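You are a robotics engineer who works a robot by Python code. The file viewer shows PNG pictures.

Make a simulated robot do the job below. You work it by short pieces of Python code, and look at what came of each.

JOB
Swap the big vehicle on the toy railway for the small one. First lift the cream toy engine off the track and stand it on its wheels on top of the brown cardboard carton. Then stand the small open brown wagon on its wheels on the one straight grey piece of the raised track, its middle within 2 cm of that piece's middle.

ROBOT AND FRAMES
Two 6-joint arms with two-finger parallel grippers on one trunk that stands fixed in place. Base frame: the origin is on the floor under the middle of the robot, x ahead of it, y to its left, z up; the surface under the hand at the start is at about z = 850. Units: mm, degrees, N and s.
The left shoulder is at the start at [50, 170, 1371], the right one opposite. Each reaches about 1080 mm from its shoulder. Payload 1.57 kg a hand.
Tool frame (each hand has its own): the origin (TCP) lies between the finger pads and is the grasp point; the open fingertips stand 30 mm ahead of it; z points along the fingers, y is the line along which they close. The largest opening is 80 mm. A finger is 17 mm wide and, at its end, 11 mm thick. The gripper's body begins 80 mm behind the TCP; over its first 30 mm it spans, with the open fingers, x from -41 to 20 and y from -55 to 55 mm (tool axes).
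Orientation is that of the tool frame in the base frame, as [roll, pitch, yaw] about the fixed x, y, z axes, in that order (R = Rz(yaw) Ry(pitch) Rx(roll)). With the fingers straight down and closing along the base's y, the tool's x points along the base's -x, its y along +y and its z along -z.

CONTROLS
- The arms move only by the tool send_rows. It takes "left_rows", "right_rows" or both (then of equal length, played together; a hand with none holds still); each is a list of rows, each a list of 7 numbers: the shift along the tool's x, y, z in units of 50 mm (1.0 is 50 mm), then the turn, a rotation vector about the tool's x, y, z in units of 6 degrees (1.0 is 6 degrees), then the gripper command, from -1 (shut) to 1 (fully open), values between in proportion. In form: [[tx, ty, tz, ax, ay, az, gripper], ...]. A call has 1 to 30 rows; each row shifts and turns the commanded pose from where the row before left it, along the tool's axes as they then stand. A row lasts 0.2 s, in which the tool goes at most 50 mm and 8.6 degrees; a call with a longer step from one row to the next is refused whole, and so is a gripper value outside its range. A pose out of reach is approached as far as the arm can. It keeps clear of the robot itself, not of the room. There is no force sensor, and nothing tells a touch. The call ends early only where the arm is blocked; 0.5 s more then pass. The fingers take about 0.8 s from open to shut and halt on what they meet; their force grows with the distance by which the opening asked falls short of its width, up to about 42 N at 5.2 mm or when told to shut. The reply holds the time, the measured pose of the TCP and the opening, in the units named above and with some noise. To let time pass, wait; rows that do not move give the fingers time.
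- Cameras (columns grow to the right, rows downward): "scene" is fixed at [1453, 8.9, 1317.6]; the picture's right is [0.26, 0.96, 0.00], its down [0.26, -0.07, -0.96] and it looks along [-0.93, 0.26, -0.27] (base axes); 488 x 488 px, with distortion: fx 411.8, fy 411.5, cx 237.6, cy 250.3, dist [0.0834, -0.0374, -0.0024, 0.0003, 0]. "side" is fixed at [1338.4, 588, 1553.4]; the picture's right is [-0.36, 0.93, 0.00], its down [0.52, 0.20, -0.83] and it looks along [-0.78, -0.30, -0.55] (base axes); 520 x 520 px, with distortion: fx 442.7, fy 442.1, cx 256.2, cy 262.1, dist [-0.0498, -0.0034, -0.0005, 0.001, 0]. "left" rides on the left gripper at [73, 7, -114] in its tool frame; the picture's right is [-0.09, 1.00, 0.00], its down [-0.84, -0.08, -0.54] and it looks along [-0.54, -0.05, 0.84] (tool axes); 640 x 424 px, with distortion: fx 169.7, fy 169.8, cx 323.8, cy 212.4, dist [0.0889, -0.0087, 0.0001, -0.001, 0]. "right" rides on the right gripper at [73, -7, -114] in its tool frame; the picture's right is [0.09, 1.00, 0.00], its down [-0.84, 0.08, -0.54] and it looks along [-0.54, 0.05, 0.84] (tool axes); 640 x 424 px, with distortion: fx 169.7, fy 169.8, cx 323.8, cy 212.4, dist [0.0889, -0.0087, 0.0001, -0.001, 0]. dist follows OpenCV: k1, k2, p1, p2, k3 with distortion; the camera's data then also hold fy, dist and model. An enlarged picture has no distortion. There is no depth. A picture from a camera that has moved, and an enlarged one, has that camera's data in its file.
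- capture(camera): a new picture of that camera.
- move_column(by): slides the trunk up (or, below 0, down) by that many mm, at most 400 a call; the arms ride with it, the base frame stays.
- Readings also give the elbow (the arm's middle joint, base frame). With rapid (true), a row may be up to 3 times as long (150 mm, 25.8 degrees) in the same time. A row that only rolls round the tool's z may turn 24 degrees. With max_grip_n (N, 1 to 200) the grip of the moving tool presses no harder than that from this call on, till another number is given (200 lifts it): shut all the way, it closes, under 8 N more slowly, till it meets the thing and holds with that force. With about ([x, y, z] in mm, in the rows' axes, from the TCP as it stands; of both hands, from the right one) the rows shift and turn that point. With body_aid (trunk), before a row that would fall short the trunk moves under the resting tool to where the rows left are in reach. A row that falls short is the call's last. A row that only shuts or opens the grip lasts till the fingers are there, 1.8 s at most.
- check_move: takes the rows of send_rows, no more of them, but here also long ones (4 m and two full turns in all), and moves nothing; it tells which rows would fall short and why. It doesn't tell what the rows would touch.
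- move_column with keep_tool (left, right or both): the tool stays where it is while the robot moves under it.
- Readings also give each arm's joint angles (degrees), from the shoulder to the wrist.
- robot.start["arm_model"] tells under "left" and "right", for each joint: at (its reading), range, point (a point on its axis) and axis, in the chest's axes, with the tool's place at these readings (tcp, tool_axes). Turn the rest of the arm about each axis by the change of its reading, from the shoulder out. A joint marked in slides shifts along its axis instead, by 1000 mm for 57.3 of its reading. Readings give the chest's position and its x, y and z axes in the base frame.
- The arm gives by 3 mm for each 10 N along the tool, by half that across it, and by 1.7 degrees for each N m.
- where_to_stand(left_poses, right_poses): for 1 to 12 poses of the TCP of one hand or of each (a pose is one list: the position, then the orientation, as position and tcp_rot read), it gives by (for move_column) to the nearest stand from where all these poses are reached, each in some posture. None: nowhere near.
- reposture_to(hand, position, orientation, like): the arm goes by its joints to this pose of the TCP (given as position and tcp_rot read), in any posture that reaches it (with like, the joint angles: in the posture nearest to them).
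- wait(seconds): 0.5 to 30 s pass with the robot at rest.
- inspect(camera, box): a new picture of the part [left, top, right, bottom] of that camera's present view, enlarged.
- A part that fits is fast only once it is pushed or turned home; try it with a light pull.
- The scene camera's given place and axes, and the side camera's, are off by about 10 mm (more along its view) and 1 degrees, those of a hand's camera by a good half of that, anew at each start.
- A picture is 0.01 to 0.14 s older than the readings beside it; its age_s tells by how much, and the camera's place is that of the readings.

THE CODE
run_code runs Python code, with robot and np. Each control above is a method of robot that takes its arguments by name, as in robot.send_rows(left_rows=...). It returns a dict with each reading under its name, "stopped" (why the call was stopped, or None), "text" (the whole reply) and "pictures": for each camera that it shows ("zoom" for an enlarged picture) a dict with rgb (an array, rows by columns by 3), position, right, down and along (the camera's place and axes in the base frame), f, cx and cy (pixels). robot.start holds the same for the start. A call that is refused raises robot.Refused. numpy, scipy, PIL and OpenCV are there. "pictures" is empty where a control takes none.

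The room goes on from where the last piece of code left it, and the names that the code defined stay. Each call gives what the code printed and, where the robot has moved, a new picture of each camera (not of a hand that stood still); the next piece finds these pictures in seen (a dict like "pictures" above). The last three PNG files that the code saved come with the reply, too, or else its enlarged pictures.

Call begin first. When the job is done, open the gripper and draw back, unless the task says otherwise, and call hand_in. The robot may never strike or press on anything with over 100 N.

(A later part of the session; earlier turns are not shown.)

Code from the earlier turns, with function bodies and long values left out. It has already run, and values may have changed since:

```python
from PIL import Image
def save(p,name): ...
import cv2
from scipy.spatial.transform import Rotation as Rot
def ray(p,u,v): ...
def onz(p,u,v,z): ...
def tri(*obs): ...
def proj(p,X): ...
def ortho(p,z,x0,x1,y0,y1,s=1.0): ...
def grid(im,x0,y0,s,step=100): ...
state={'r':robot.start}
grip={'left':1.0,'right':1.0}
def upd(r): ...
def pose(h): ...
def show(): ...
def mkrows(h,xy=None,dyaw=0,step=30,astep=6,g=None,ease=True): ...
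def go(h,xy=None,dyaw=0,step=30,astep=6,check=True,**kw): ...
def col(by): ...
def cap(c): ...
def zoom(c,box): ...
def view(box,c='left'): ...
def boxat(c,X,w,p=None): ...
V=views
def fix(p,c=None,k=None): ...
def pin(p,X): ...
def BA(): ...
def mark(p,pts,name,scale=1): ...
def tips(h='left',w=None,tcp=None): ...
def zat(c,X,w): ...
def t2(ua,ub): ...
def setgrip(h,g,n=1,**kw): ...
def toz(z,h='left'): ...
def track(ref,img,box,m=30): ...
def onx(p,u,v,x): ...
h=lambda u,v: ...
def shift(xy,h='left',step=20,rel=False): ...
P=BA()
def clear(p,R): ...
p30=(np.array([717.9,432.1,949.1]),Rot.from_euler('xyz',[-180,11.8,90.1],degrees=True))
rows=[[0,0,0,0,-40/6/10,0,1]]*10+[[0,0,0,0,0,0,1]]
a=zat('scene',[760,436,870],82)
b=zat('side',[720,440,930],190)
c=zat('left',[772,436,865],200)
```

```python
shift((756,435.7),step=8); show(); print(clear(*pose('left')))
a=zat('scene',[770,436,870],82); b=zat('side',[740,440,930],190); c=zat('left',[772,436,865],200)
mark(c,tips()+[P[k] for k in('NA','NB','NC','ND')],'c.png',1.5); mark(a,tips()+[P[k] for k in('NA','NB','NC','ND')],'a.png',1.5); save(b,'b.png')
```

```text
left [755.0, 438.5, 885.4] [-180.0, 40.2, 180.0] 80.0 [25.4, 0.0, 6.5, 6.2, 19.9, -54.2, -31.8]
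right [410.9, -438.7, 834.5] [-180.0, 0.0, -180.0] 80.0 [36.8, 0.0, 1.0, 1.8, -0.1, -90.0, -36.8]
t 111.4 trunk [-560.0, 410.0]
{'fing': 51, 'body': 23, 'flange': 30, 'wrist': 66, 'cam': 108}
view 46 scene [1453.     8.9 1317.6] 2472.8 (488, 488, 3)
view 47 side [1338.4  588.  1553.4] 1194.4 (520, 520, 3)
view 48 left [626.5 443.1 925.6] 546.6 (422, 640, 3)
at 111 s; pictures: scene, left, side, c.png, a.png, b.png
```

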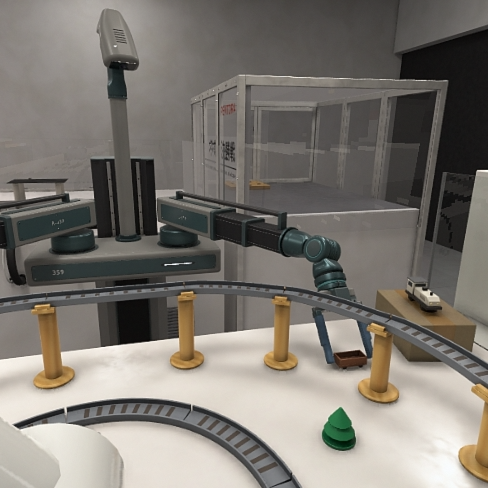

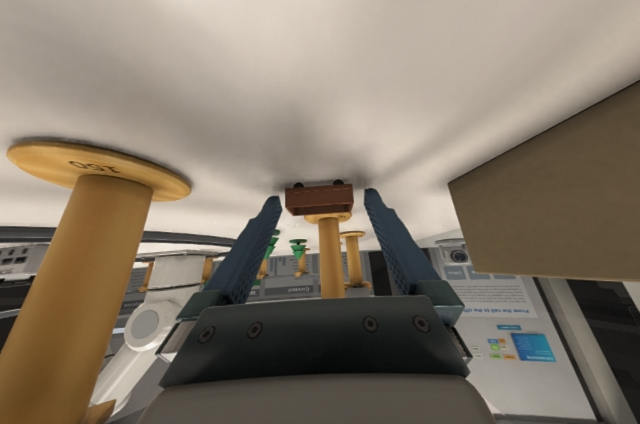

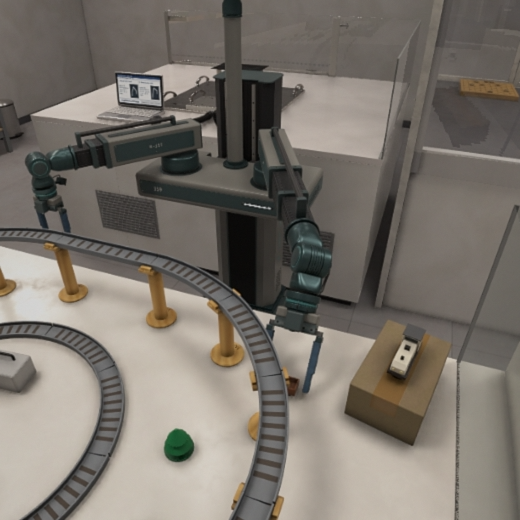

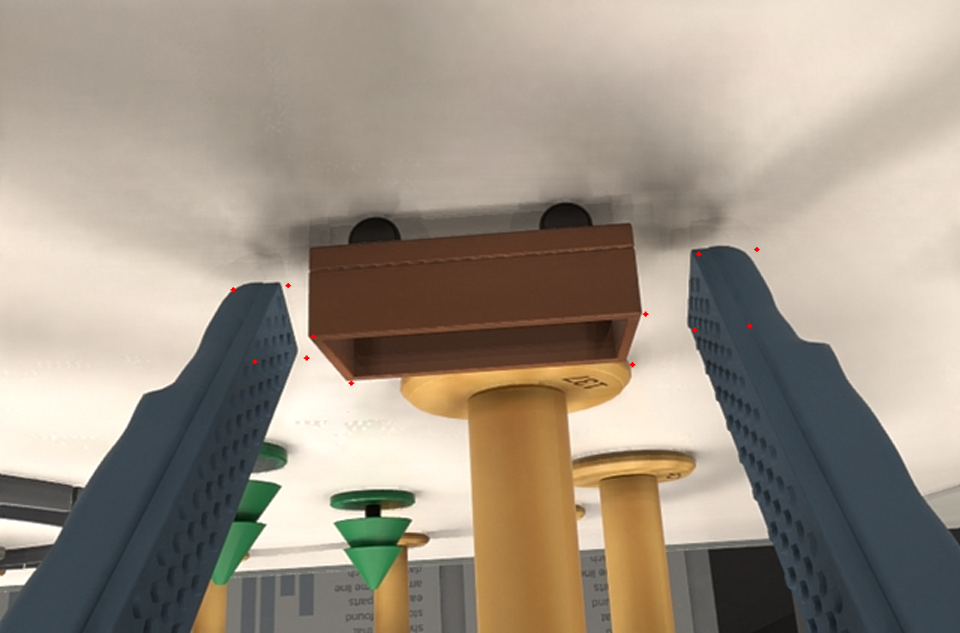

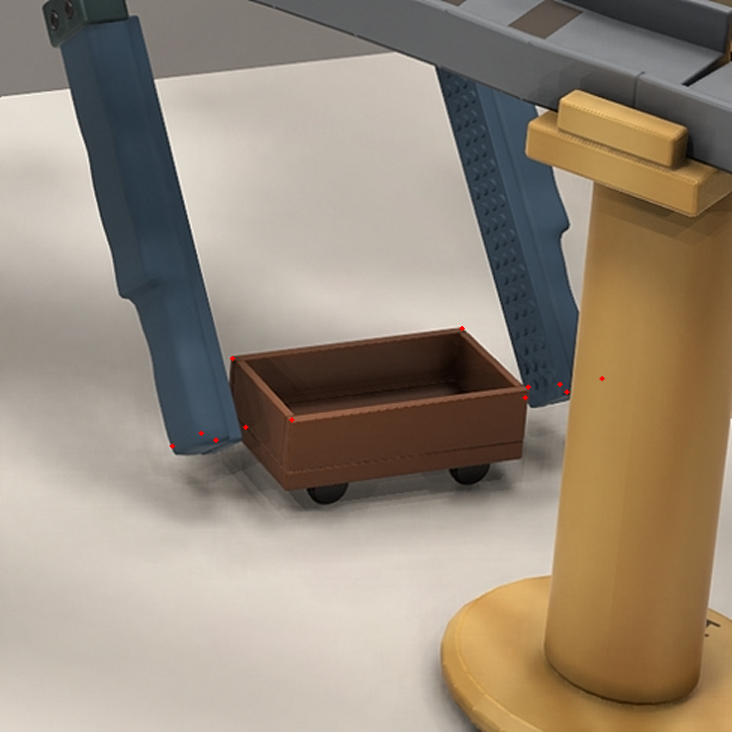

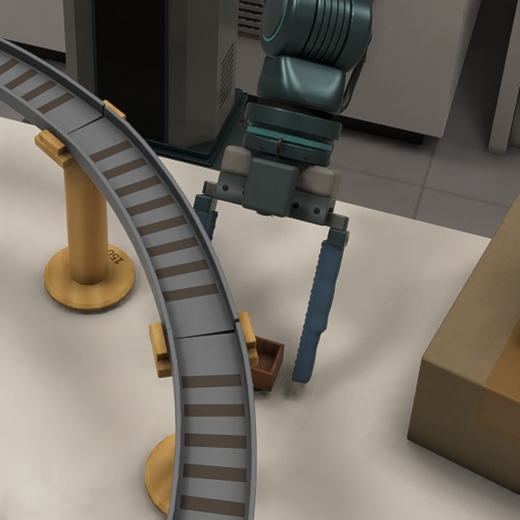

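```python
shift((1.5,-2),rel=True); show()
upd(robot.send_rows(left_rows=[[0,0,0,0,0,0,g] for g in (0.9,0.8,0.7,0.65,0.65,0.65)],max_grip_n=12)); show()
setgrip('left',-1,max_grip_n=12); upd(robot.wait(seconds=0.5)); show()
gw=pose('left')
a=zat('scene',[770,436,870],82); c=zat('left',[772,436,865],200); cg=c; ag=a
mark(c,tips()+[P[k] for k in('NA','NB','NC','ND')],'c.png',1.5); mark(a,tips()+[P[k] for k in('NA','NB','NC','ND')],'a.png',1.5)
```

```text
left [756.8, 433.6, 884.7] [-180.0, 40.2, 180.0] 80.0 [25.1, 0.0, 6.5, 6.2, 19.7, -54.1, -31.5]
right [410.9, -438.7, 834.4] [-180.0, 0.0, -180.0] 80.0 [36.8, 0.0, 1.0, 1.8, -0.1, -90.0, -36.8]
t 111.9 trunk [-560.0, 410.0]
left [757.2, 433.4, 884.9] [-180.0, 40.3, -179.9] 67.9 [25.1, 0.0, 6.5, 6.2, 19.7, -54.0, -31.5]
right [410.9, -438.7, 834.5] [-180.0, 0.0, -180.0] 80.0 [36.8, 0.0, 1.0, 1.8, -0.1, -90.0, -36.8]
t 114.5 trunk [-560.0, 410.0]
left [756.8, 434.1, 884.9] [-180.0, 40.3, -179.9] 59.6 [25.2, 0.0, 6.5, 6.2, 19.8, -54.1, -31.6]
right [410.8, -438.7, 834.5] [-180.0, 0.0, -180.0] 80.0 [36.8, 0.0, 1.0, 1.8, -0.1, -90.0, -36.8]
t 115.9 trunk [-560.0, 410.0]
view 49 scene [1453.     8.9 1317.6] 2472.8 (488, 488, 3)
view 50 left [627.5 441.7 925.4] 550.9 (422, 640, 3)
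at 116 s; pictures: scene, left, side, c.png, a.png
```

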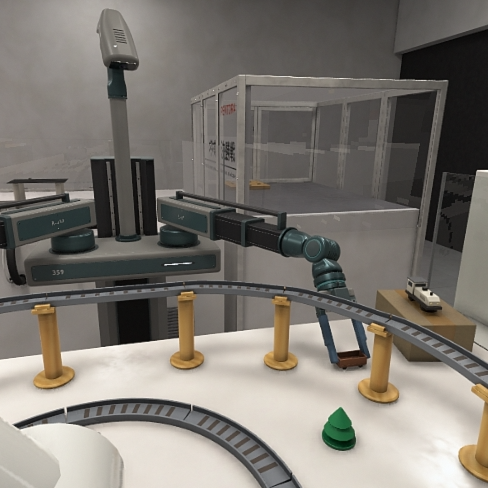

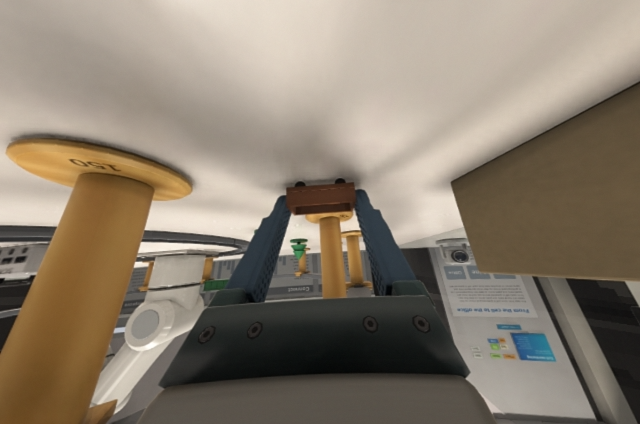

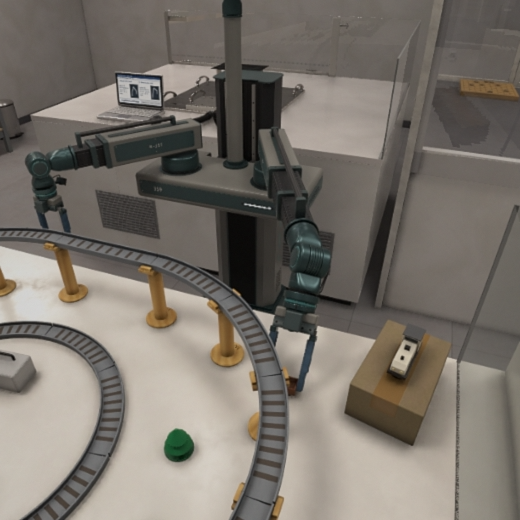

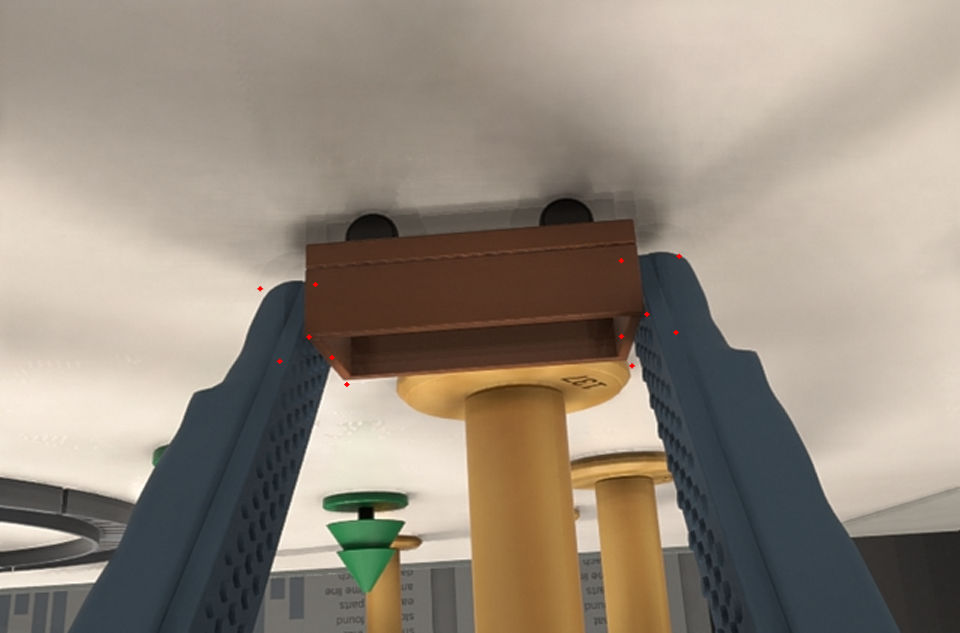

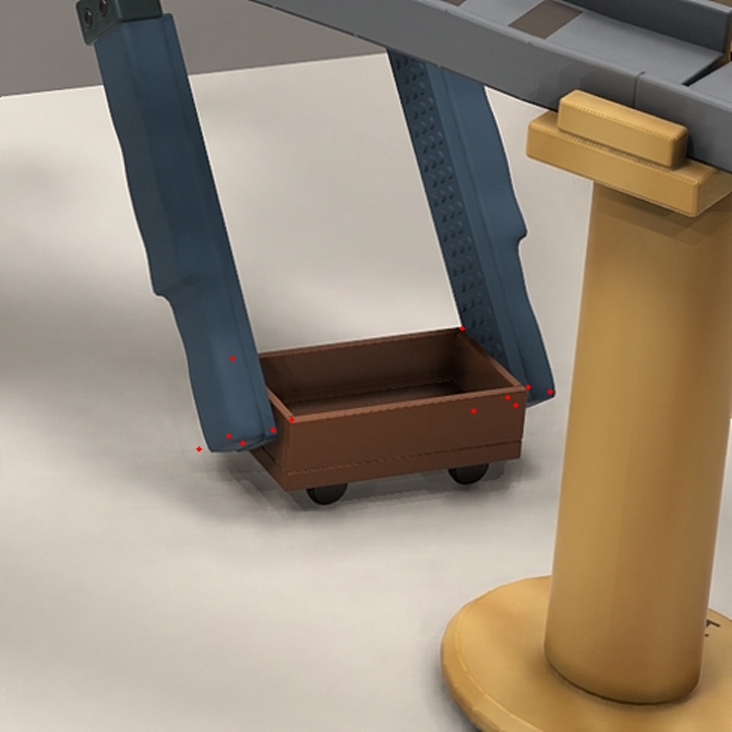

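```python
col(8); show()
shift((660,436),step=12); show(); print(min(min(clear(pose('left')[0]+[0,0,z],pose('left')[1]).values()) for z in range(0,220,10)))
c=zat('left',pose('left')[0]+[16,2,-20],200); print(track(cg,c,(220,140,420,215)))
toz(990); toz(1100); show()
c=zat('left',pose('left')[0]+[16,2,-20],200); print(track(cg,c,(220,140,420,215)))
```

```text
left [757.1, 433.4, 894.1] [-180.0, 40.2, 180.0] 59.6 [25.1, 0.0, 6.5, 6.2, 19.7, -54.1, -31.4]
right [410.2, -439.1, 843.1] [-180.0, 0.0, -180.0] 80.0 [36.9, 0.0, 1.0, 1.8, -0.1, -90.0, -36.9]
t 116.6 trunk [-568.0, 402.0]
left [660.6, 437.5, 893.3] [-180.0, 40.2, -179.9] 59.6 [29.7, 0.0, 4.1, 3.8, 22.7, -55.8, -36.7]
right [410.9, -439.4, 842.0] [-180.0, 0.0, -180.0] 80.0 [36.8, 0.0, 1.0, 1.8, -0.1, -90.0, -36.8]
t 119.6 trunk [-568.0, 402.0]
56
view 51 left [531.9 442.1 933.8] 550.9 (422, 640, 3)
[-8.86  0.15  0.87]
left [659.3, 436.7, 1099.7] [-180.0, 40.3, -179.9] 59.6 [29.7, 0.0, 4.1, 3.8, 22.8, -55.8, -36.8]
right [411.0, -438.9, 1047.8] [-180.0, 0.0, -180.0] 80.0 [36.8, 0.0, 1.0, 1.8, -0.1, -90.0, -36.9]
t 123.0 trunk [-774.0, 196.0]
view 52 left [ 531.5  444.5 1140. ] 546.9 (422, 640, 3)
[3.07 2.19 0.78]
at 123 s; pictures: scene, right, left, side, 257_zoom.png, 261_zoom.png
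```

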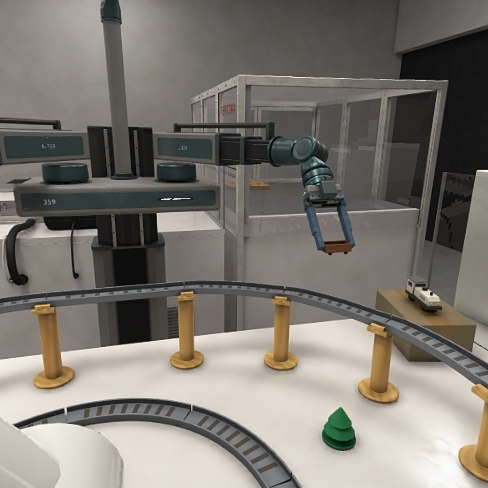

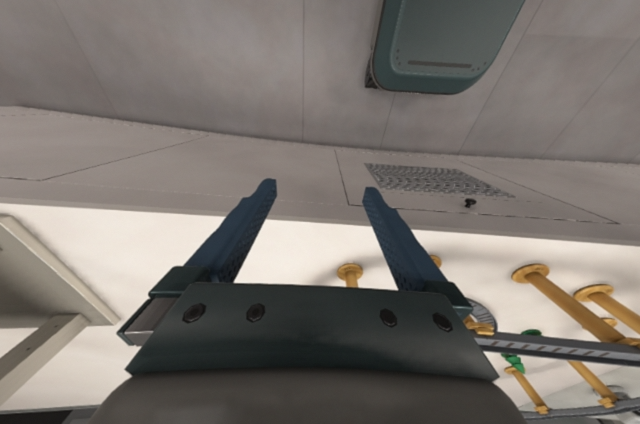

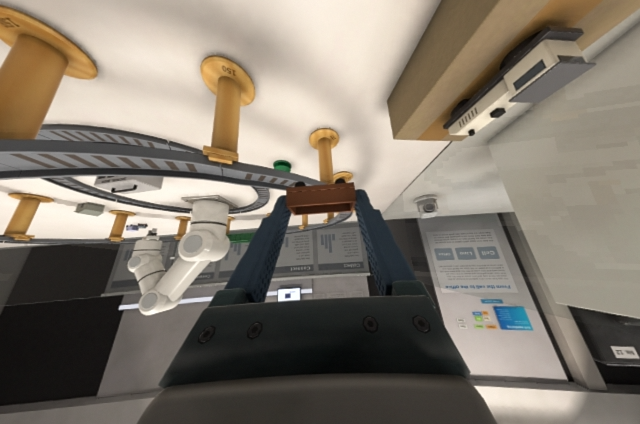

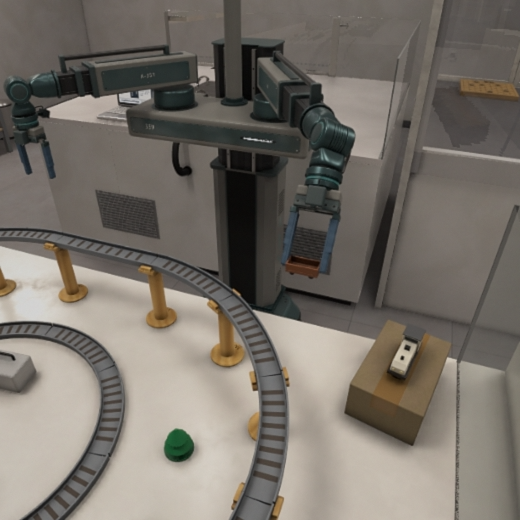

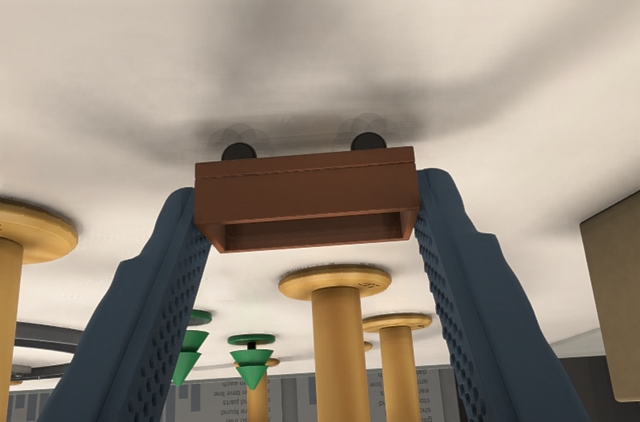

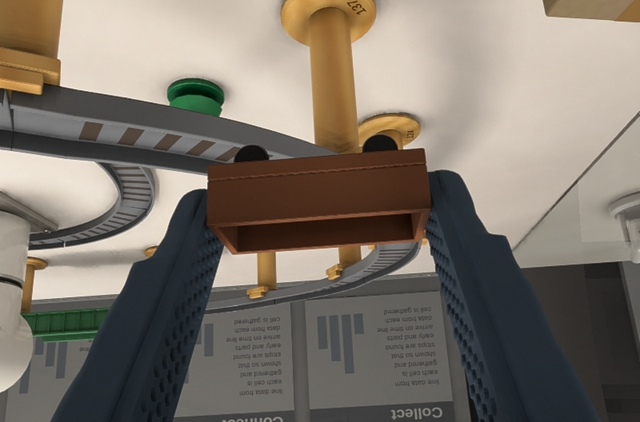

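```python
shift((661.5,200),step=22); shift((661.5,-18),step=22); show()
toz(1072); show()
a=zat('scene',[677,-18,1025],165); b=zat('side',[677,-18,1025],165); c=zat('left',[677,-18,1015],330)
for z,n in((a,'a'),(b,'b'),(c,'c')): Image.fromarray(cv2.resize(z['rgb'],None,fx=2,fy=2,interpolation=cv2.INTER_CUBIC)).save(n+'.png')
```

```text
left [661.5, -19.1, 1099.6] [179.8, 40.1, 180.0] 59.6 [-21.9, 0.0, 3.1, 2.9, -17.6, -53.2, 27.9]
right [410.7, -440.0, 1047.3] [-180.0, 0.0, -180.0] 80.0 [36.8, 0.0, 1.0, 1.8, -0.1, -90.0, -36.9]
t 130.0 trunk [-774.0, 196.0]
left [660.4, -19.4, 1073.3] [179.9, 40.1, 180.0] 59.6 [-21.9, 0.0, 3.1, 2.9, -17.6, -53.3, 27.9]
right [410.7, -440.2, 1020.5] [-180.0, 0.0, -180.0] 80.0 [36.9, 0.0, 1.0, 1.8, -0.1, -90.0, -36.9]
t 131.0 trunk [-747.0, 223.0]
view 53 scene [1453.     8.9 1317.6] 1222.4 (488, 488, 3)
view 54 side [1338.4  588.  1553.4] 1357.2 (520, 520, 3)
view 55 left [ 531.5  -11.7 1112.7] 342.6 (422, 640, 3)
at 131 s; pictures: scene, right, left, side, a.png, b.png, c.png
```

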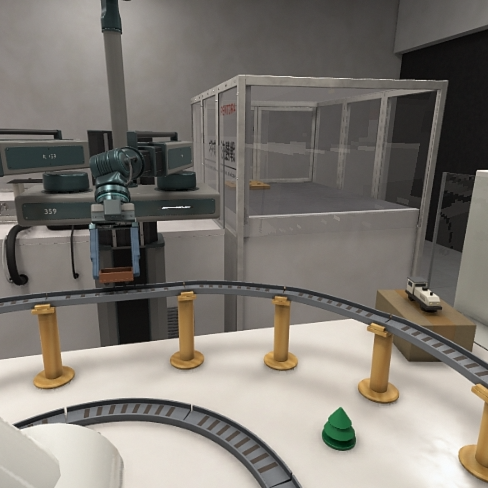

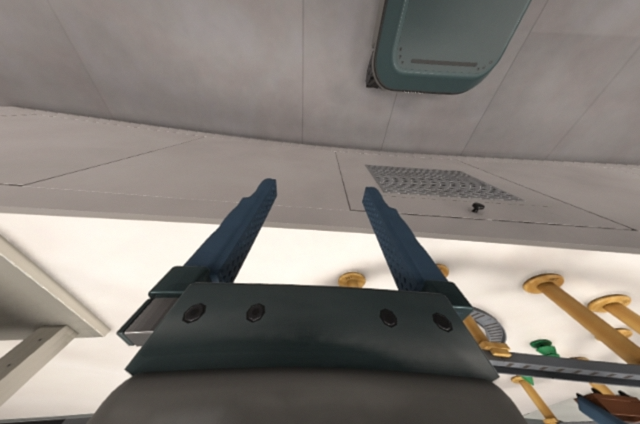

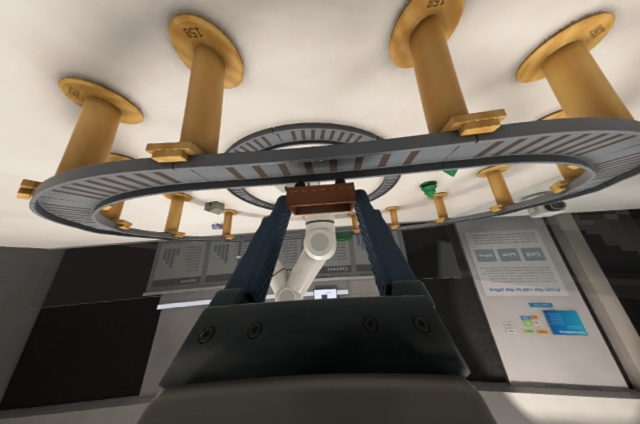

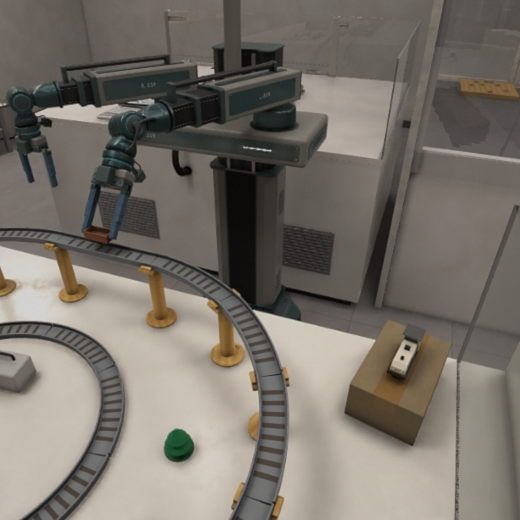

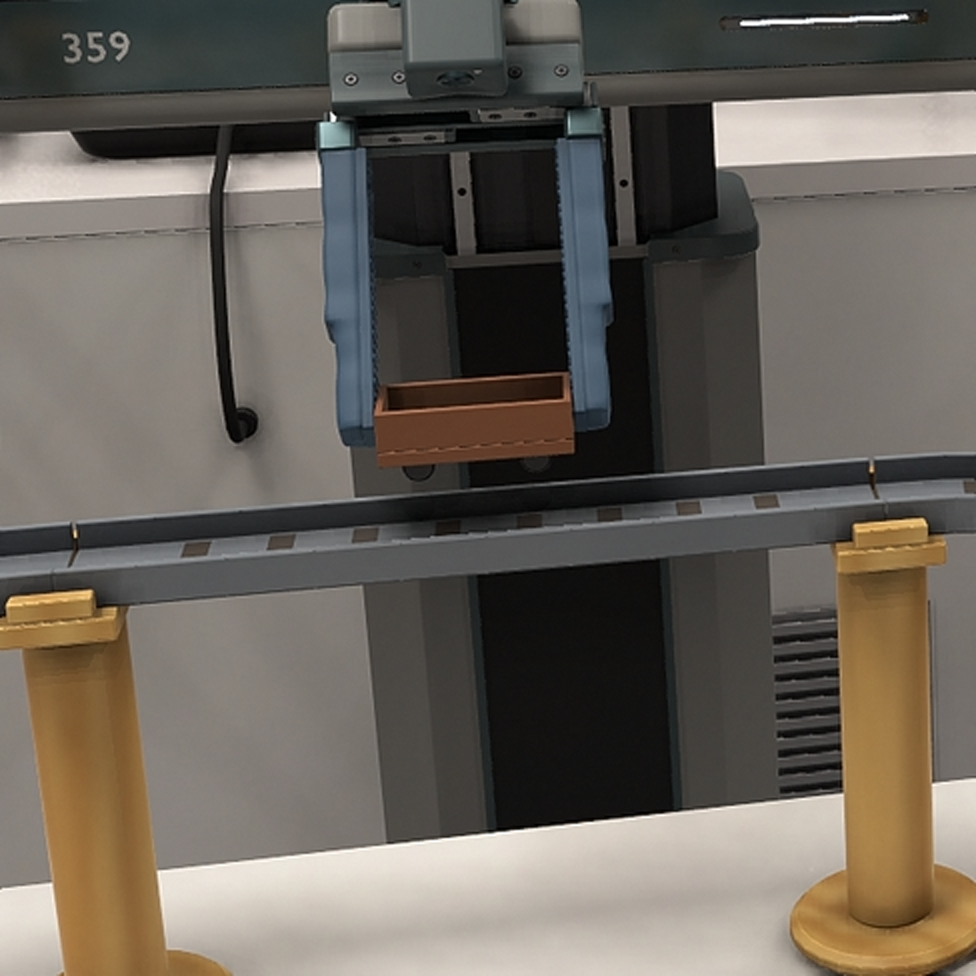

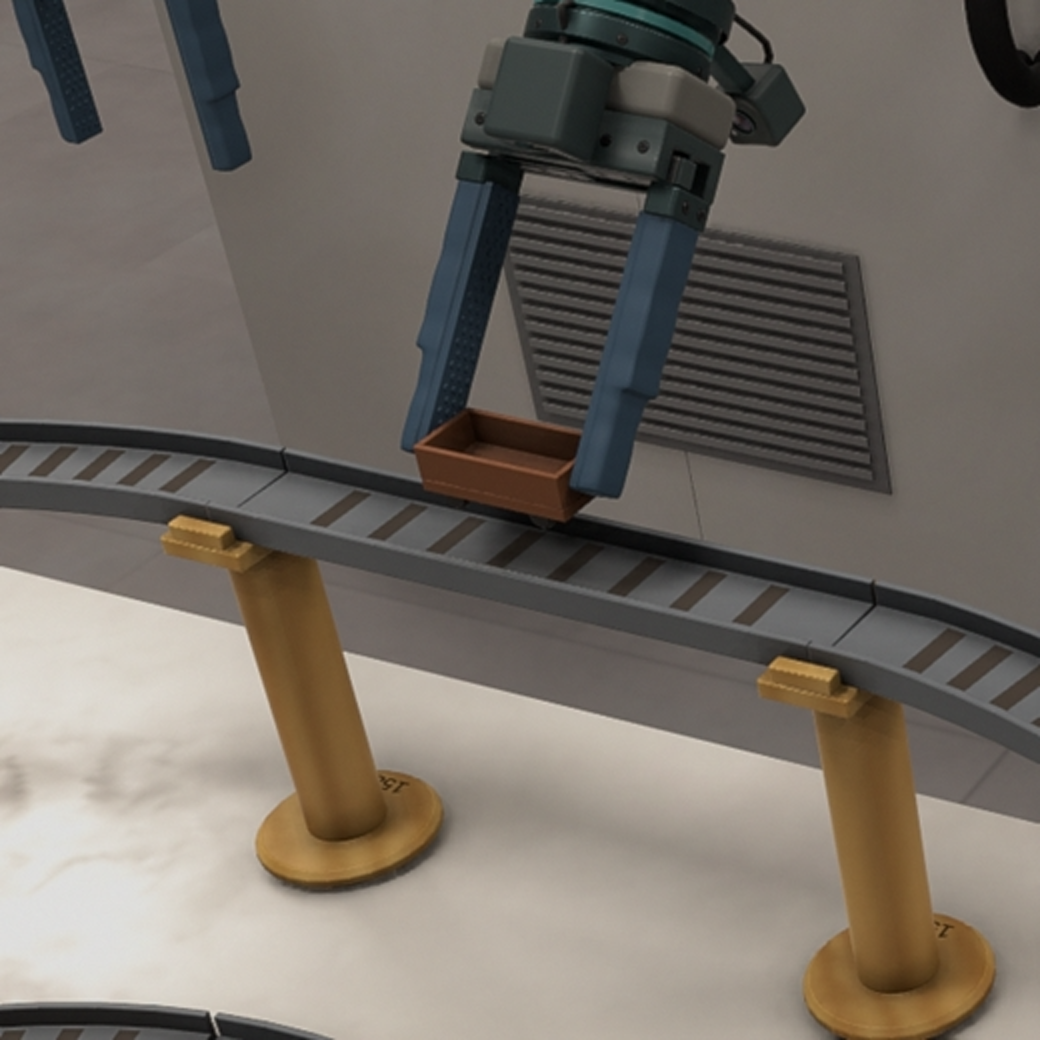

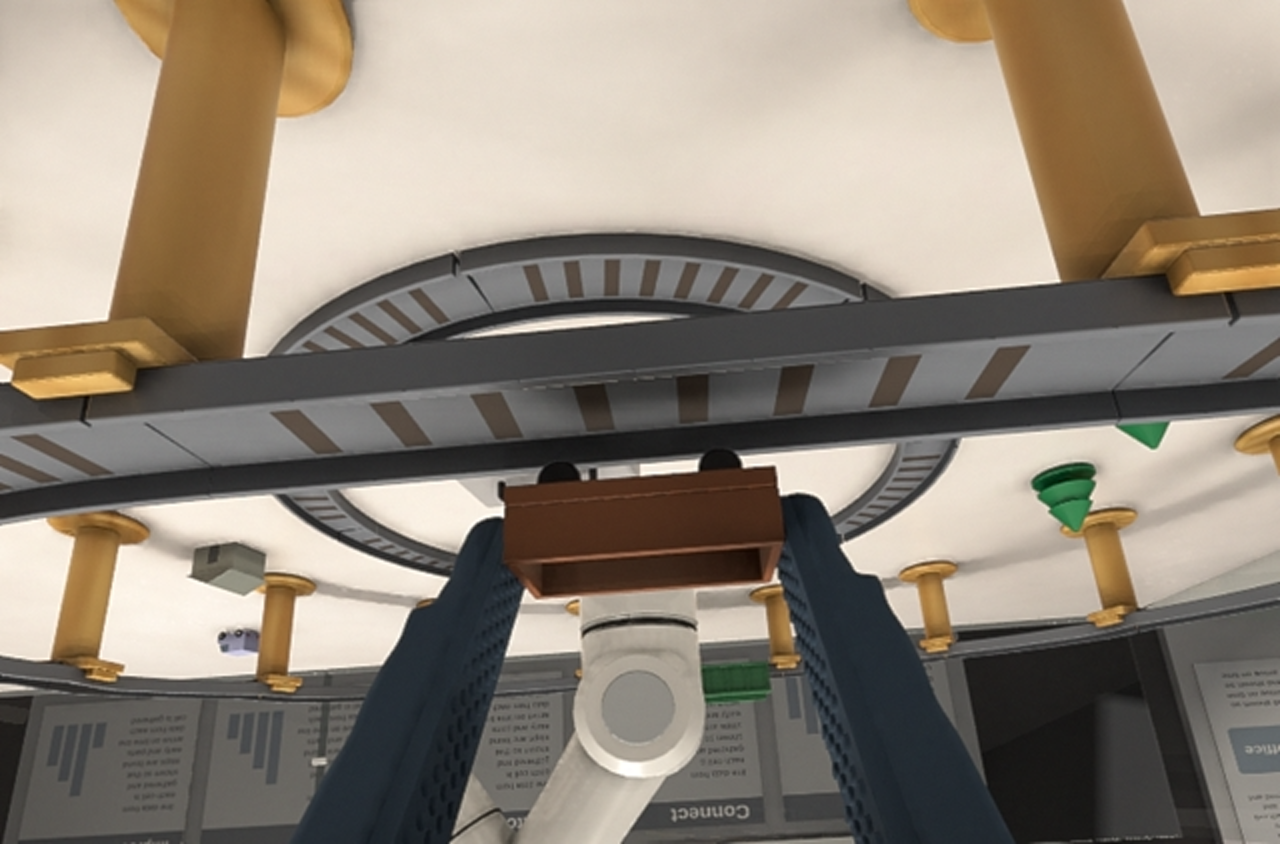

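```python
fa,fb,fc=fix(a),fix(b),fix(c)
def t3(ua=None,ub=None,uc=None):
    o=[(f,*h(*u)) for f,u in((fa,ua),(fb,ub),(fc,uc)) if u is not None]; return tri(*o)
Jr0=t3((74,523),(285,449),(85,424)); Jr1=t3((871,459),(874,580),(1233,322))
Jf0=t3((51,573),(208,501),(211,495)); Jf1=t3(None,(808,642),(1117,419))
print('robot-side wall',Jr0,Jr1); print('far wall',Jf0,Jf1)
print('floor',t3((73,551),(286,472)),t3((875,486),(874,604)))
wA=t3((375,417),(415,446),(535,598)); wB=t3((573,398),(556,478),(772,581)); wD=t3((381,385),(469,408),(504,562)); wC=t3((569,372),None,(783,541))
print('wagon',wA,wB,wC,wD)
print('bottom',t3((378,467),(423,488)),t3((574,452),(563,522)))
print('piece mid',np.mean([Jr0[0],Jr1[0],Jf0[0],Jf1[0]],0),'wagon mid',np.mean([wA[0],wB[0],wC[0],wD[0]],0))
```

```text
robot-side wall (array([ 657.5, -145.3, 1018. ]), [0.5, 0.9, 0.3]) (array([ 657. ,  110.2, 1018.3]), [0.5, 0.5, 0.1])
far wall (array([ 698.4, -144.9, 1017.8]), [0.6, 1.4, 1.0]) (array([ 697.1,  108.8, 1017.8]), [0.2, 0.2])
floor (array([ 659.2, -146.4, 1009. ]), [0.5, 0.5]) (array([ 660. ,  110.8, 1009.7]), [0.8, 0.8])
wagon (array([ 690.8,  -48. , 1057.8]), [0.5, 0.7, 0.4]) (array([ 691. ,   11.9, 1058.5]), [0.6, 0.7, 0.8]) (array([ 661.1,   11.5, 1058.2]), [0.2, 0.2]) (array([ 661.8,  -47.7, 1058.2]), [0.1, 0.3, 0.4])
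bottom (array([ 691.6,  -48.6, 1041.3]), [0.4, 0.4]) (array([ 692.9,   11.4, 1041.6]), [0.1, 0.1])
piece mid [ 677.5    -17.8   1017.975] wagon mid [ 676.175  -18.075 1058.175]
at 131 s; pictures: none, as the robot has not moved
```

```python
shift((0.8,0),rel=True); show()
col(-13); show(); col(-8); show()
a=zat('scene',[677,-18,1025],82); b=zat('side',[677,-18,1025],87); c=zat('left',[677,-18,1020],150)
for z,n in((a,'a'),(b,'b'),(c,'c')): Image.fromarray(cv2.resize(z['rgb'],None,fx=2,fy=2,interpolation=cv2.INTER_CUBIC)).save(n+'.png')
```

```text
left [661.6, -18.3, 1072.4] [179.9, 40.1, 180.0] 59.6 [-21.8, 0.0, 3.1, 2.9, -17.5, -53.2, 27.8]
right [410.8, -440.2, 1020.4] [-180.0, 0.0, -180.0] 80.0 [36.9, 0.0, 1.0, 1.8, -0.1, -90.0, -36.9]
t 131.5 trunk [-747.0, 223.0]
left [662.5, -18.1, 1060.3] [179.8, 40.3, 180.0] 59.6 [-21.9, 0.0, 3.1, 2.9, -17.6, -53.1, 27.8]
right [410.9, -440.1, 1006.9] [-180.0, 0.0, -180.0] 80.0 [36.9, 0.0, 1.0, 1.8, -0.1, -90.0, -36.9]
t 132.4 trunk [-734.0, 236.0]
left [662.2, -18.0, 1051.1] [179.8, 40.2, 180.0] 59.6 [-21.9, 0.0, 3.1, 2.9, -17.6, -53.1, 27.8]
right [410.6, -441.1, 999.4] [-180.0, 0.0, -180.0] 80.0 [36.9, 0.0, 1.0, 1.8, -0.1, -90.0, -36.9]
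t 133.3 trunk [-726.0, 244.0]
view 56 scene [1453.     8.9 1317.6] 2458.1 (488, 488, 3)
view 57 side [1338.4  588.  1553.4] 2584.5 (520, 520, 3)
view 58 left [ 534.1  -12.6 1091.6] 732.3 (422, 640, 3)
at 133 s; pictures: scene, right, left, side, a.png, b.png, c.png
```

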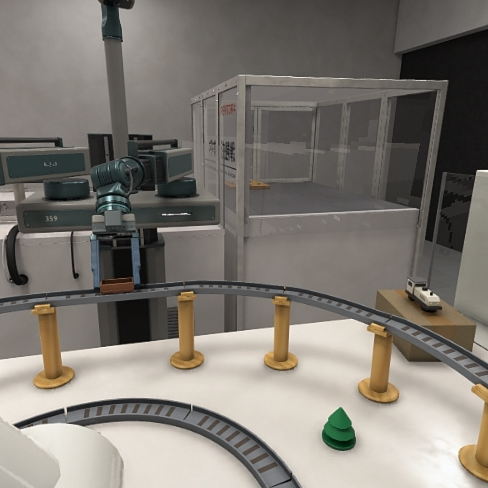

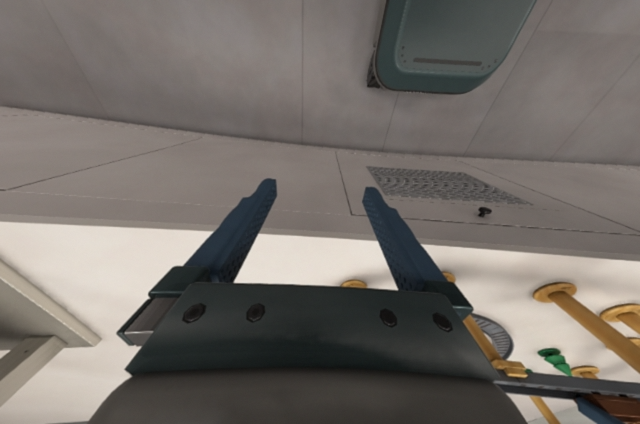

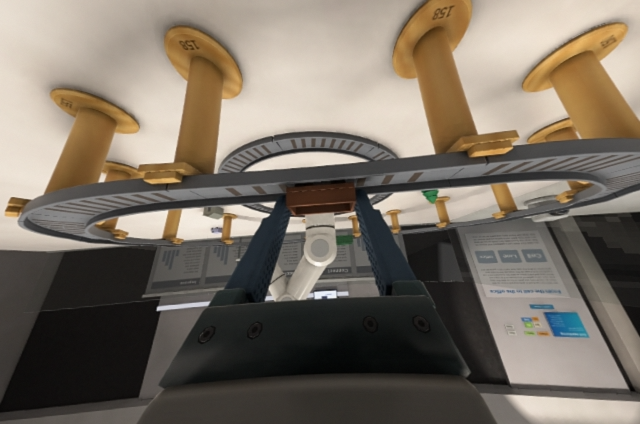

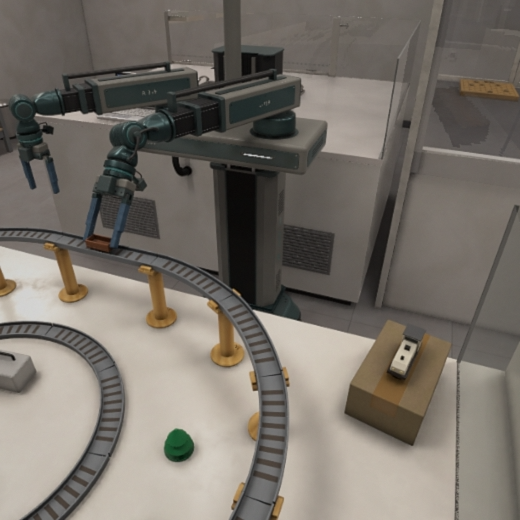

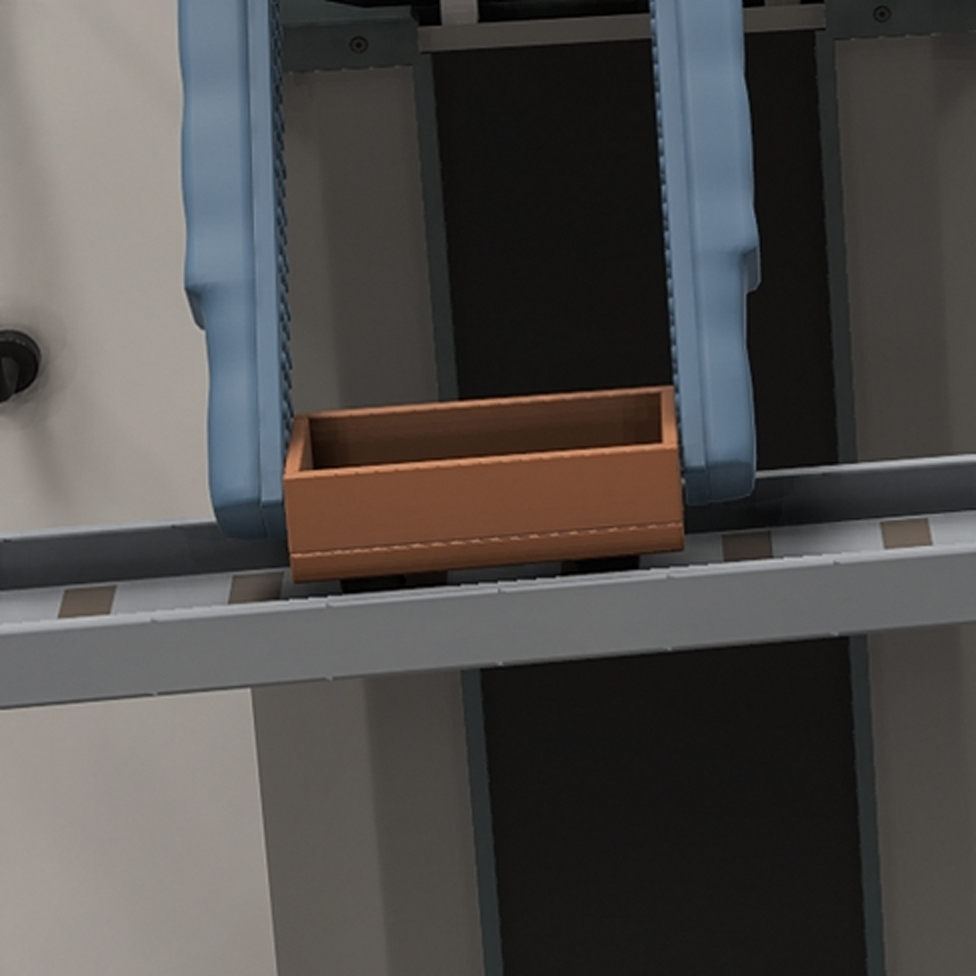

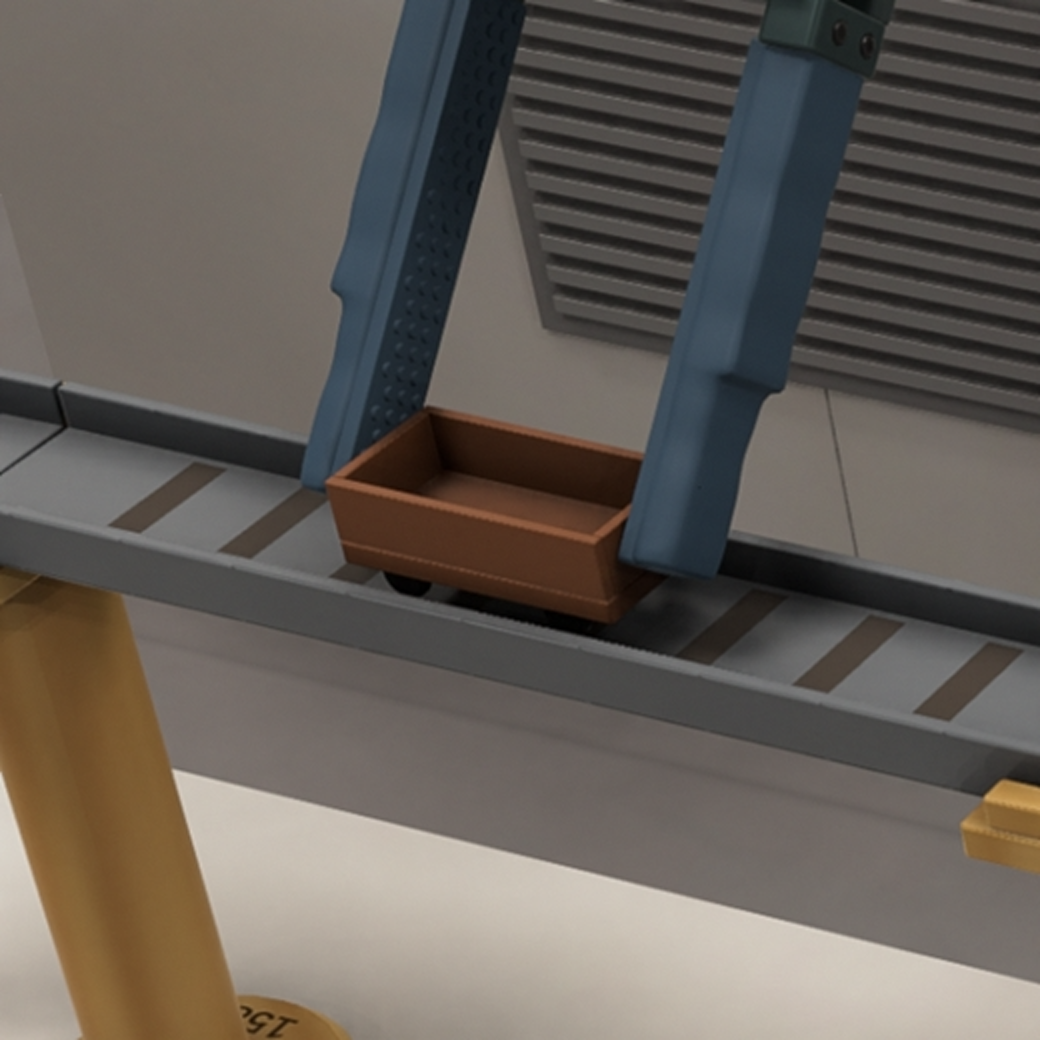

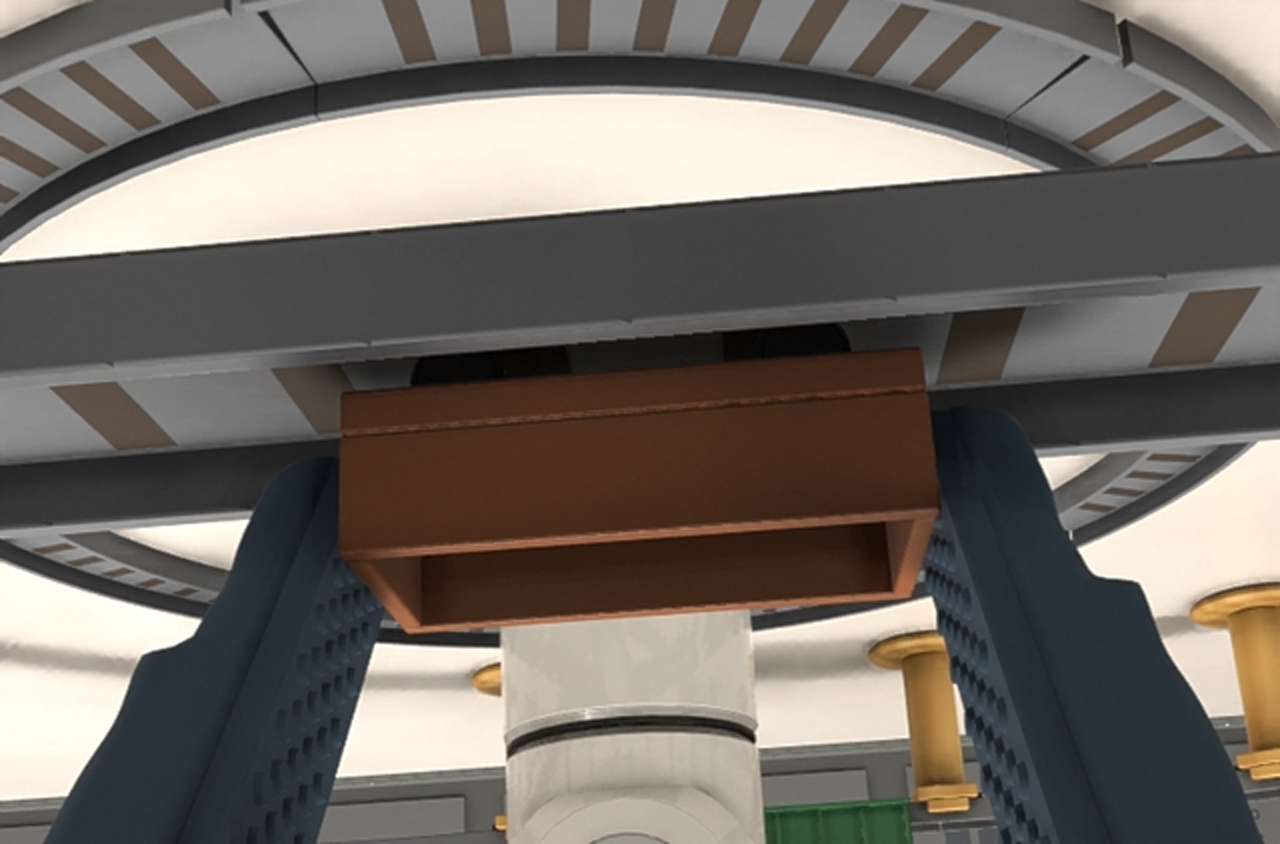

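```python
fa,fb,fc=fix(a),fix(b),fix(c)
print(t3((284,477),(326,481),(409,633)),t3((679,445),(596,542),(912,596)),t3((296,415),(428,406),(341,553)),t3((295,582),(347,563)),t3((684,549),(609,622)))
bx=boxat('scene',[677,-18,1025],82,fix(cap('scene'),'scene'))
ref=zoom('scene',bx); last=0
for s in (-1.5,-1,-1,-1,-1):
    col(s); im=zoom('scene',bx); t=track(ref,im,(135,205,350,265)); t2_=track(ref,im,(360,255,480,330),m=6)
    print(s,state['r']['left_position'],state['r']['left_tcp_rot'],state['r']['right_position'][2],state['r']['trunk travel left (down, up)'],t,t2_)
    if (t[1]-last)<0.4*2.75*abs(s) or abs(t2_[1])>0.4: break
    last=t[1]
```

```text
(array([ 693.2,  -48.1, 1037.4]), [0.3, 0.3, 0.1]) (array([ 693. ,   11.6, 1037.5]), [0.3, 0.1, 0.4]) (array([ 663.9,  -48. , 1037.3]), [0.4, 0.3, 0.2]) (array([ 693.2,  -48. , 1019.6]), [0.2, 0.2]) (array([ 693.9,   11.5, 1020.3]), [0.4, 0.4])
-1.5 [661.8, -18.7, 1050.1] [179.8, 40.2, 180.0] 997.9 [-724.0, 246.0] [-0.88  4.84  0.99] [-0.04 -0.01  1.  ]
-1 [662.5, -17.2, 1049.4] [179.9, 40.2, 180.0] 997.5 [-723.0, 247.0] [2.12 6.35 0.97] [-0.02 -0.    1.  ]
-1 [661.1, -18.8, 1047.8] [179.9, 40.2, -180.0] 996.0 [-722.0, 248.0] [0.91 9.71 0.96] [-0.03 -0.01  1.  ]
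-1 [660.8, -19.0, 1047.6] [179.9, 40.4, -180.0] 994.2 [-721.0, 249.0] [ 0.16 10.62  0.94] [-0.29 -0.08  1.  ]
at 136 s; pictures: scene, right, left, side, 291_zoom.png, 293_zoom.png, 295_zoom.png
```

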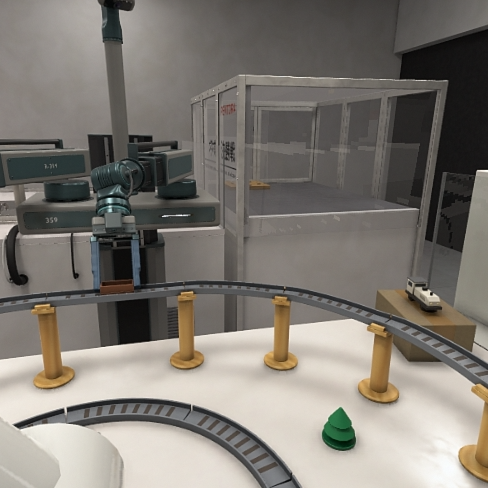

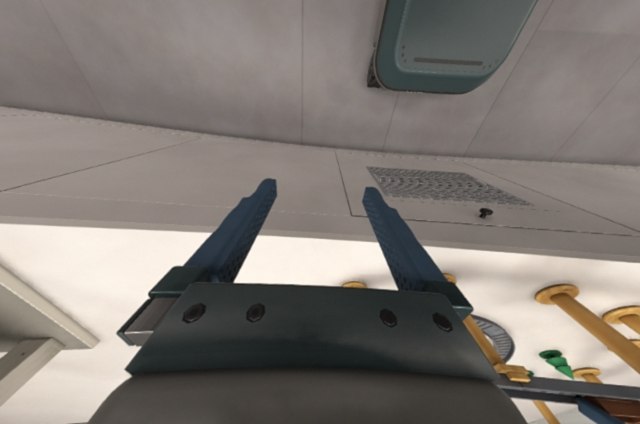

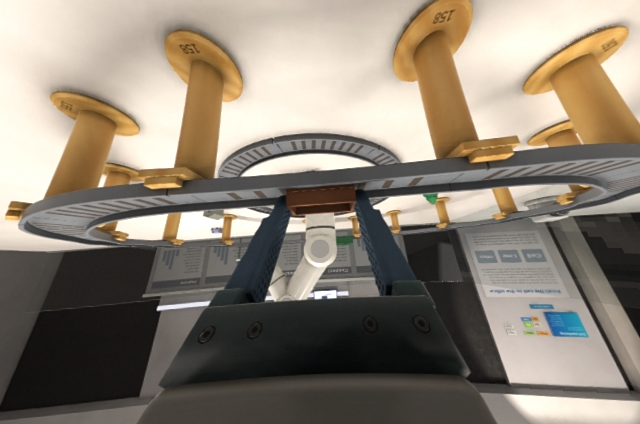

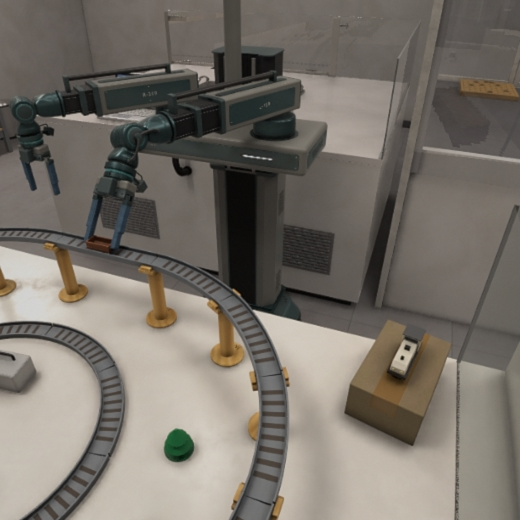

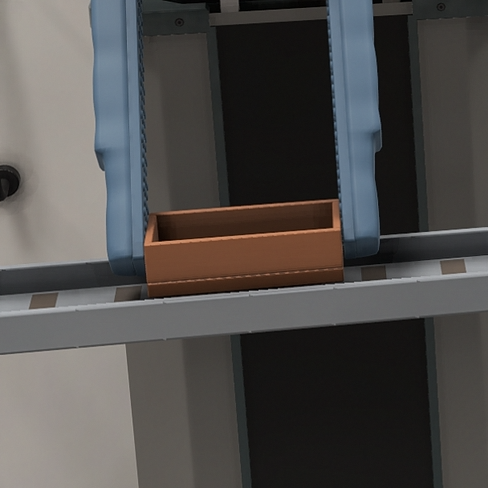

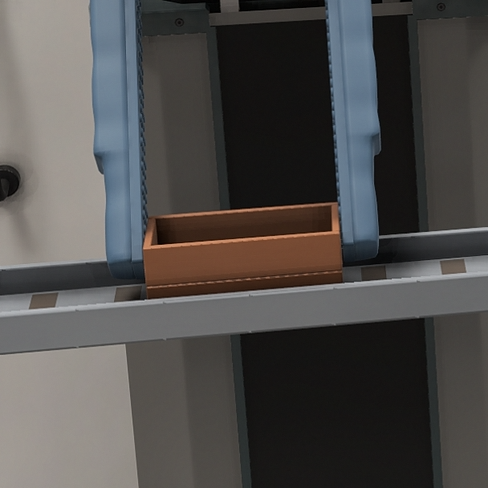

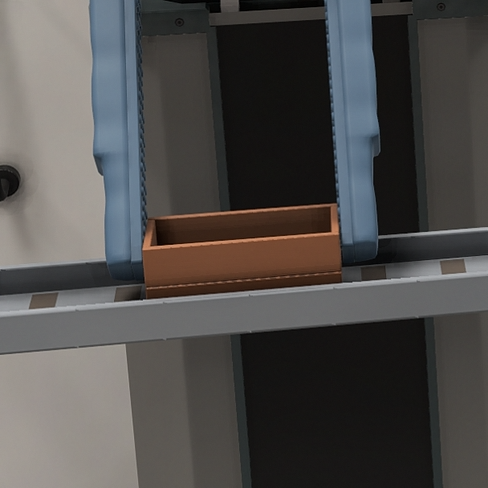

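```python
upd(robot.send_rows(left_rows=[[0,0,0,0,0,0,g] for g in (0.44,0.48,0.52,0.56,0.6,0.65,0.7,0.8,0.9,1,1,1)])); grip['left']=1; show()
im=zoom('scene',bx); print(track(ref,im,(150,205,335,265)),track(ref,im,(390,255,480,330),m=6))
upd(robot.wait(seconds=1.5))
im=zoom('scene',bx); print(track(ref,im,(150,205,335,265)))
b=zat('side',[677,-18,1025],87)
```

```text
left [662.3, -18.8, 1046.9] [179.7, 40.3, 179.9] 79.6 [-21.9, 0.0, 3.1, 2.9, -17.7, -53.1, 27.9]
right [410.1, -440.7, 994.0] [-180.0, 0.0, -180.0] 80.0 [36.9, 0.0, 1.0, 1.8, -0.1, -90.0, -36.9]
t 138.3 trunk [-721.0, 249.0]
[ 0.89 11.01  0.96] [0.31 0.17 0.95]
[ 0.9  11.01  0.96]
view 59 side [1338.4  588.  1553.4] 2584.5 (520, 520, 3)
at 140 s; pictures: scene, left, side, 298_zoom.png, 300_zoom.png, 302_zoom.png
```

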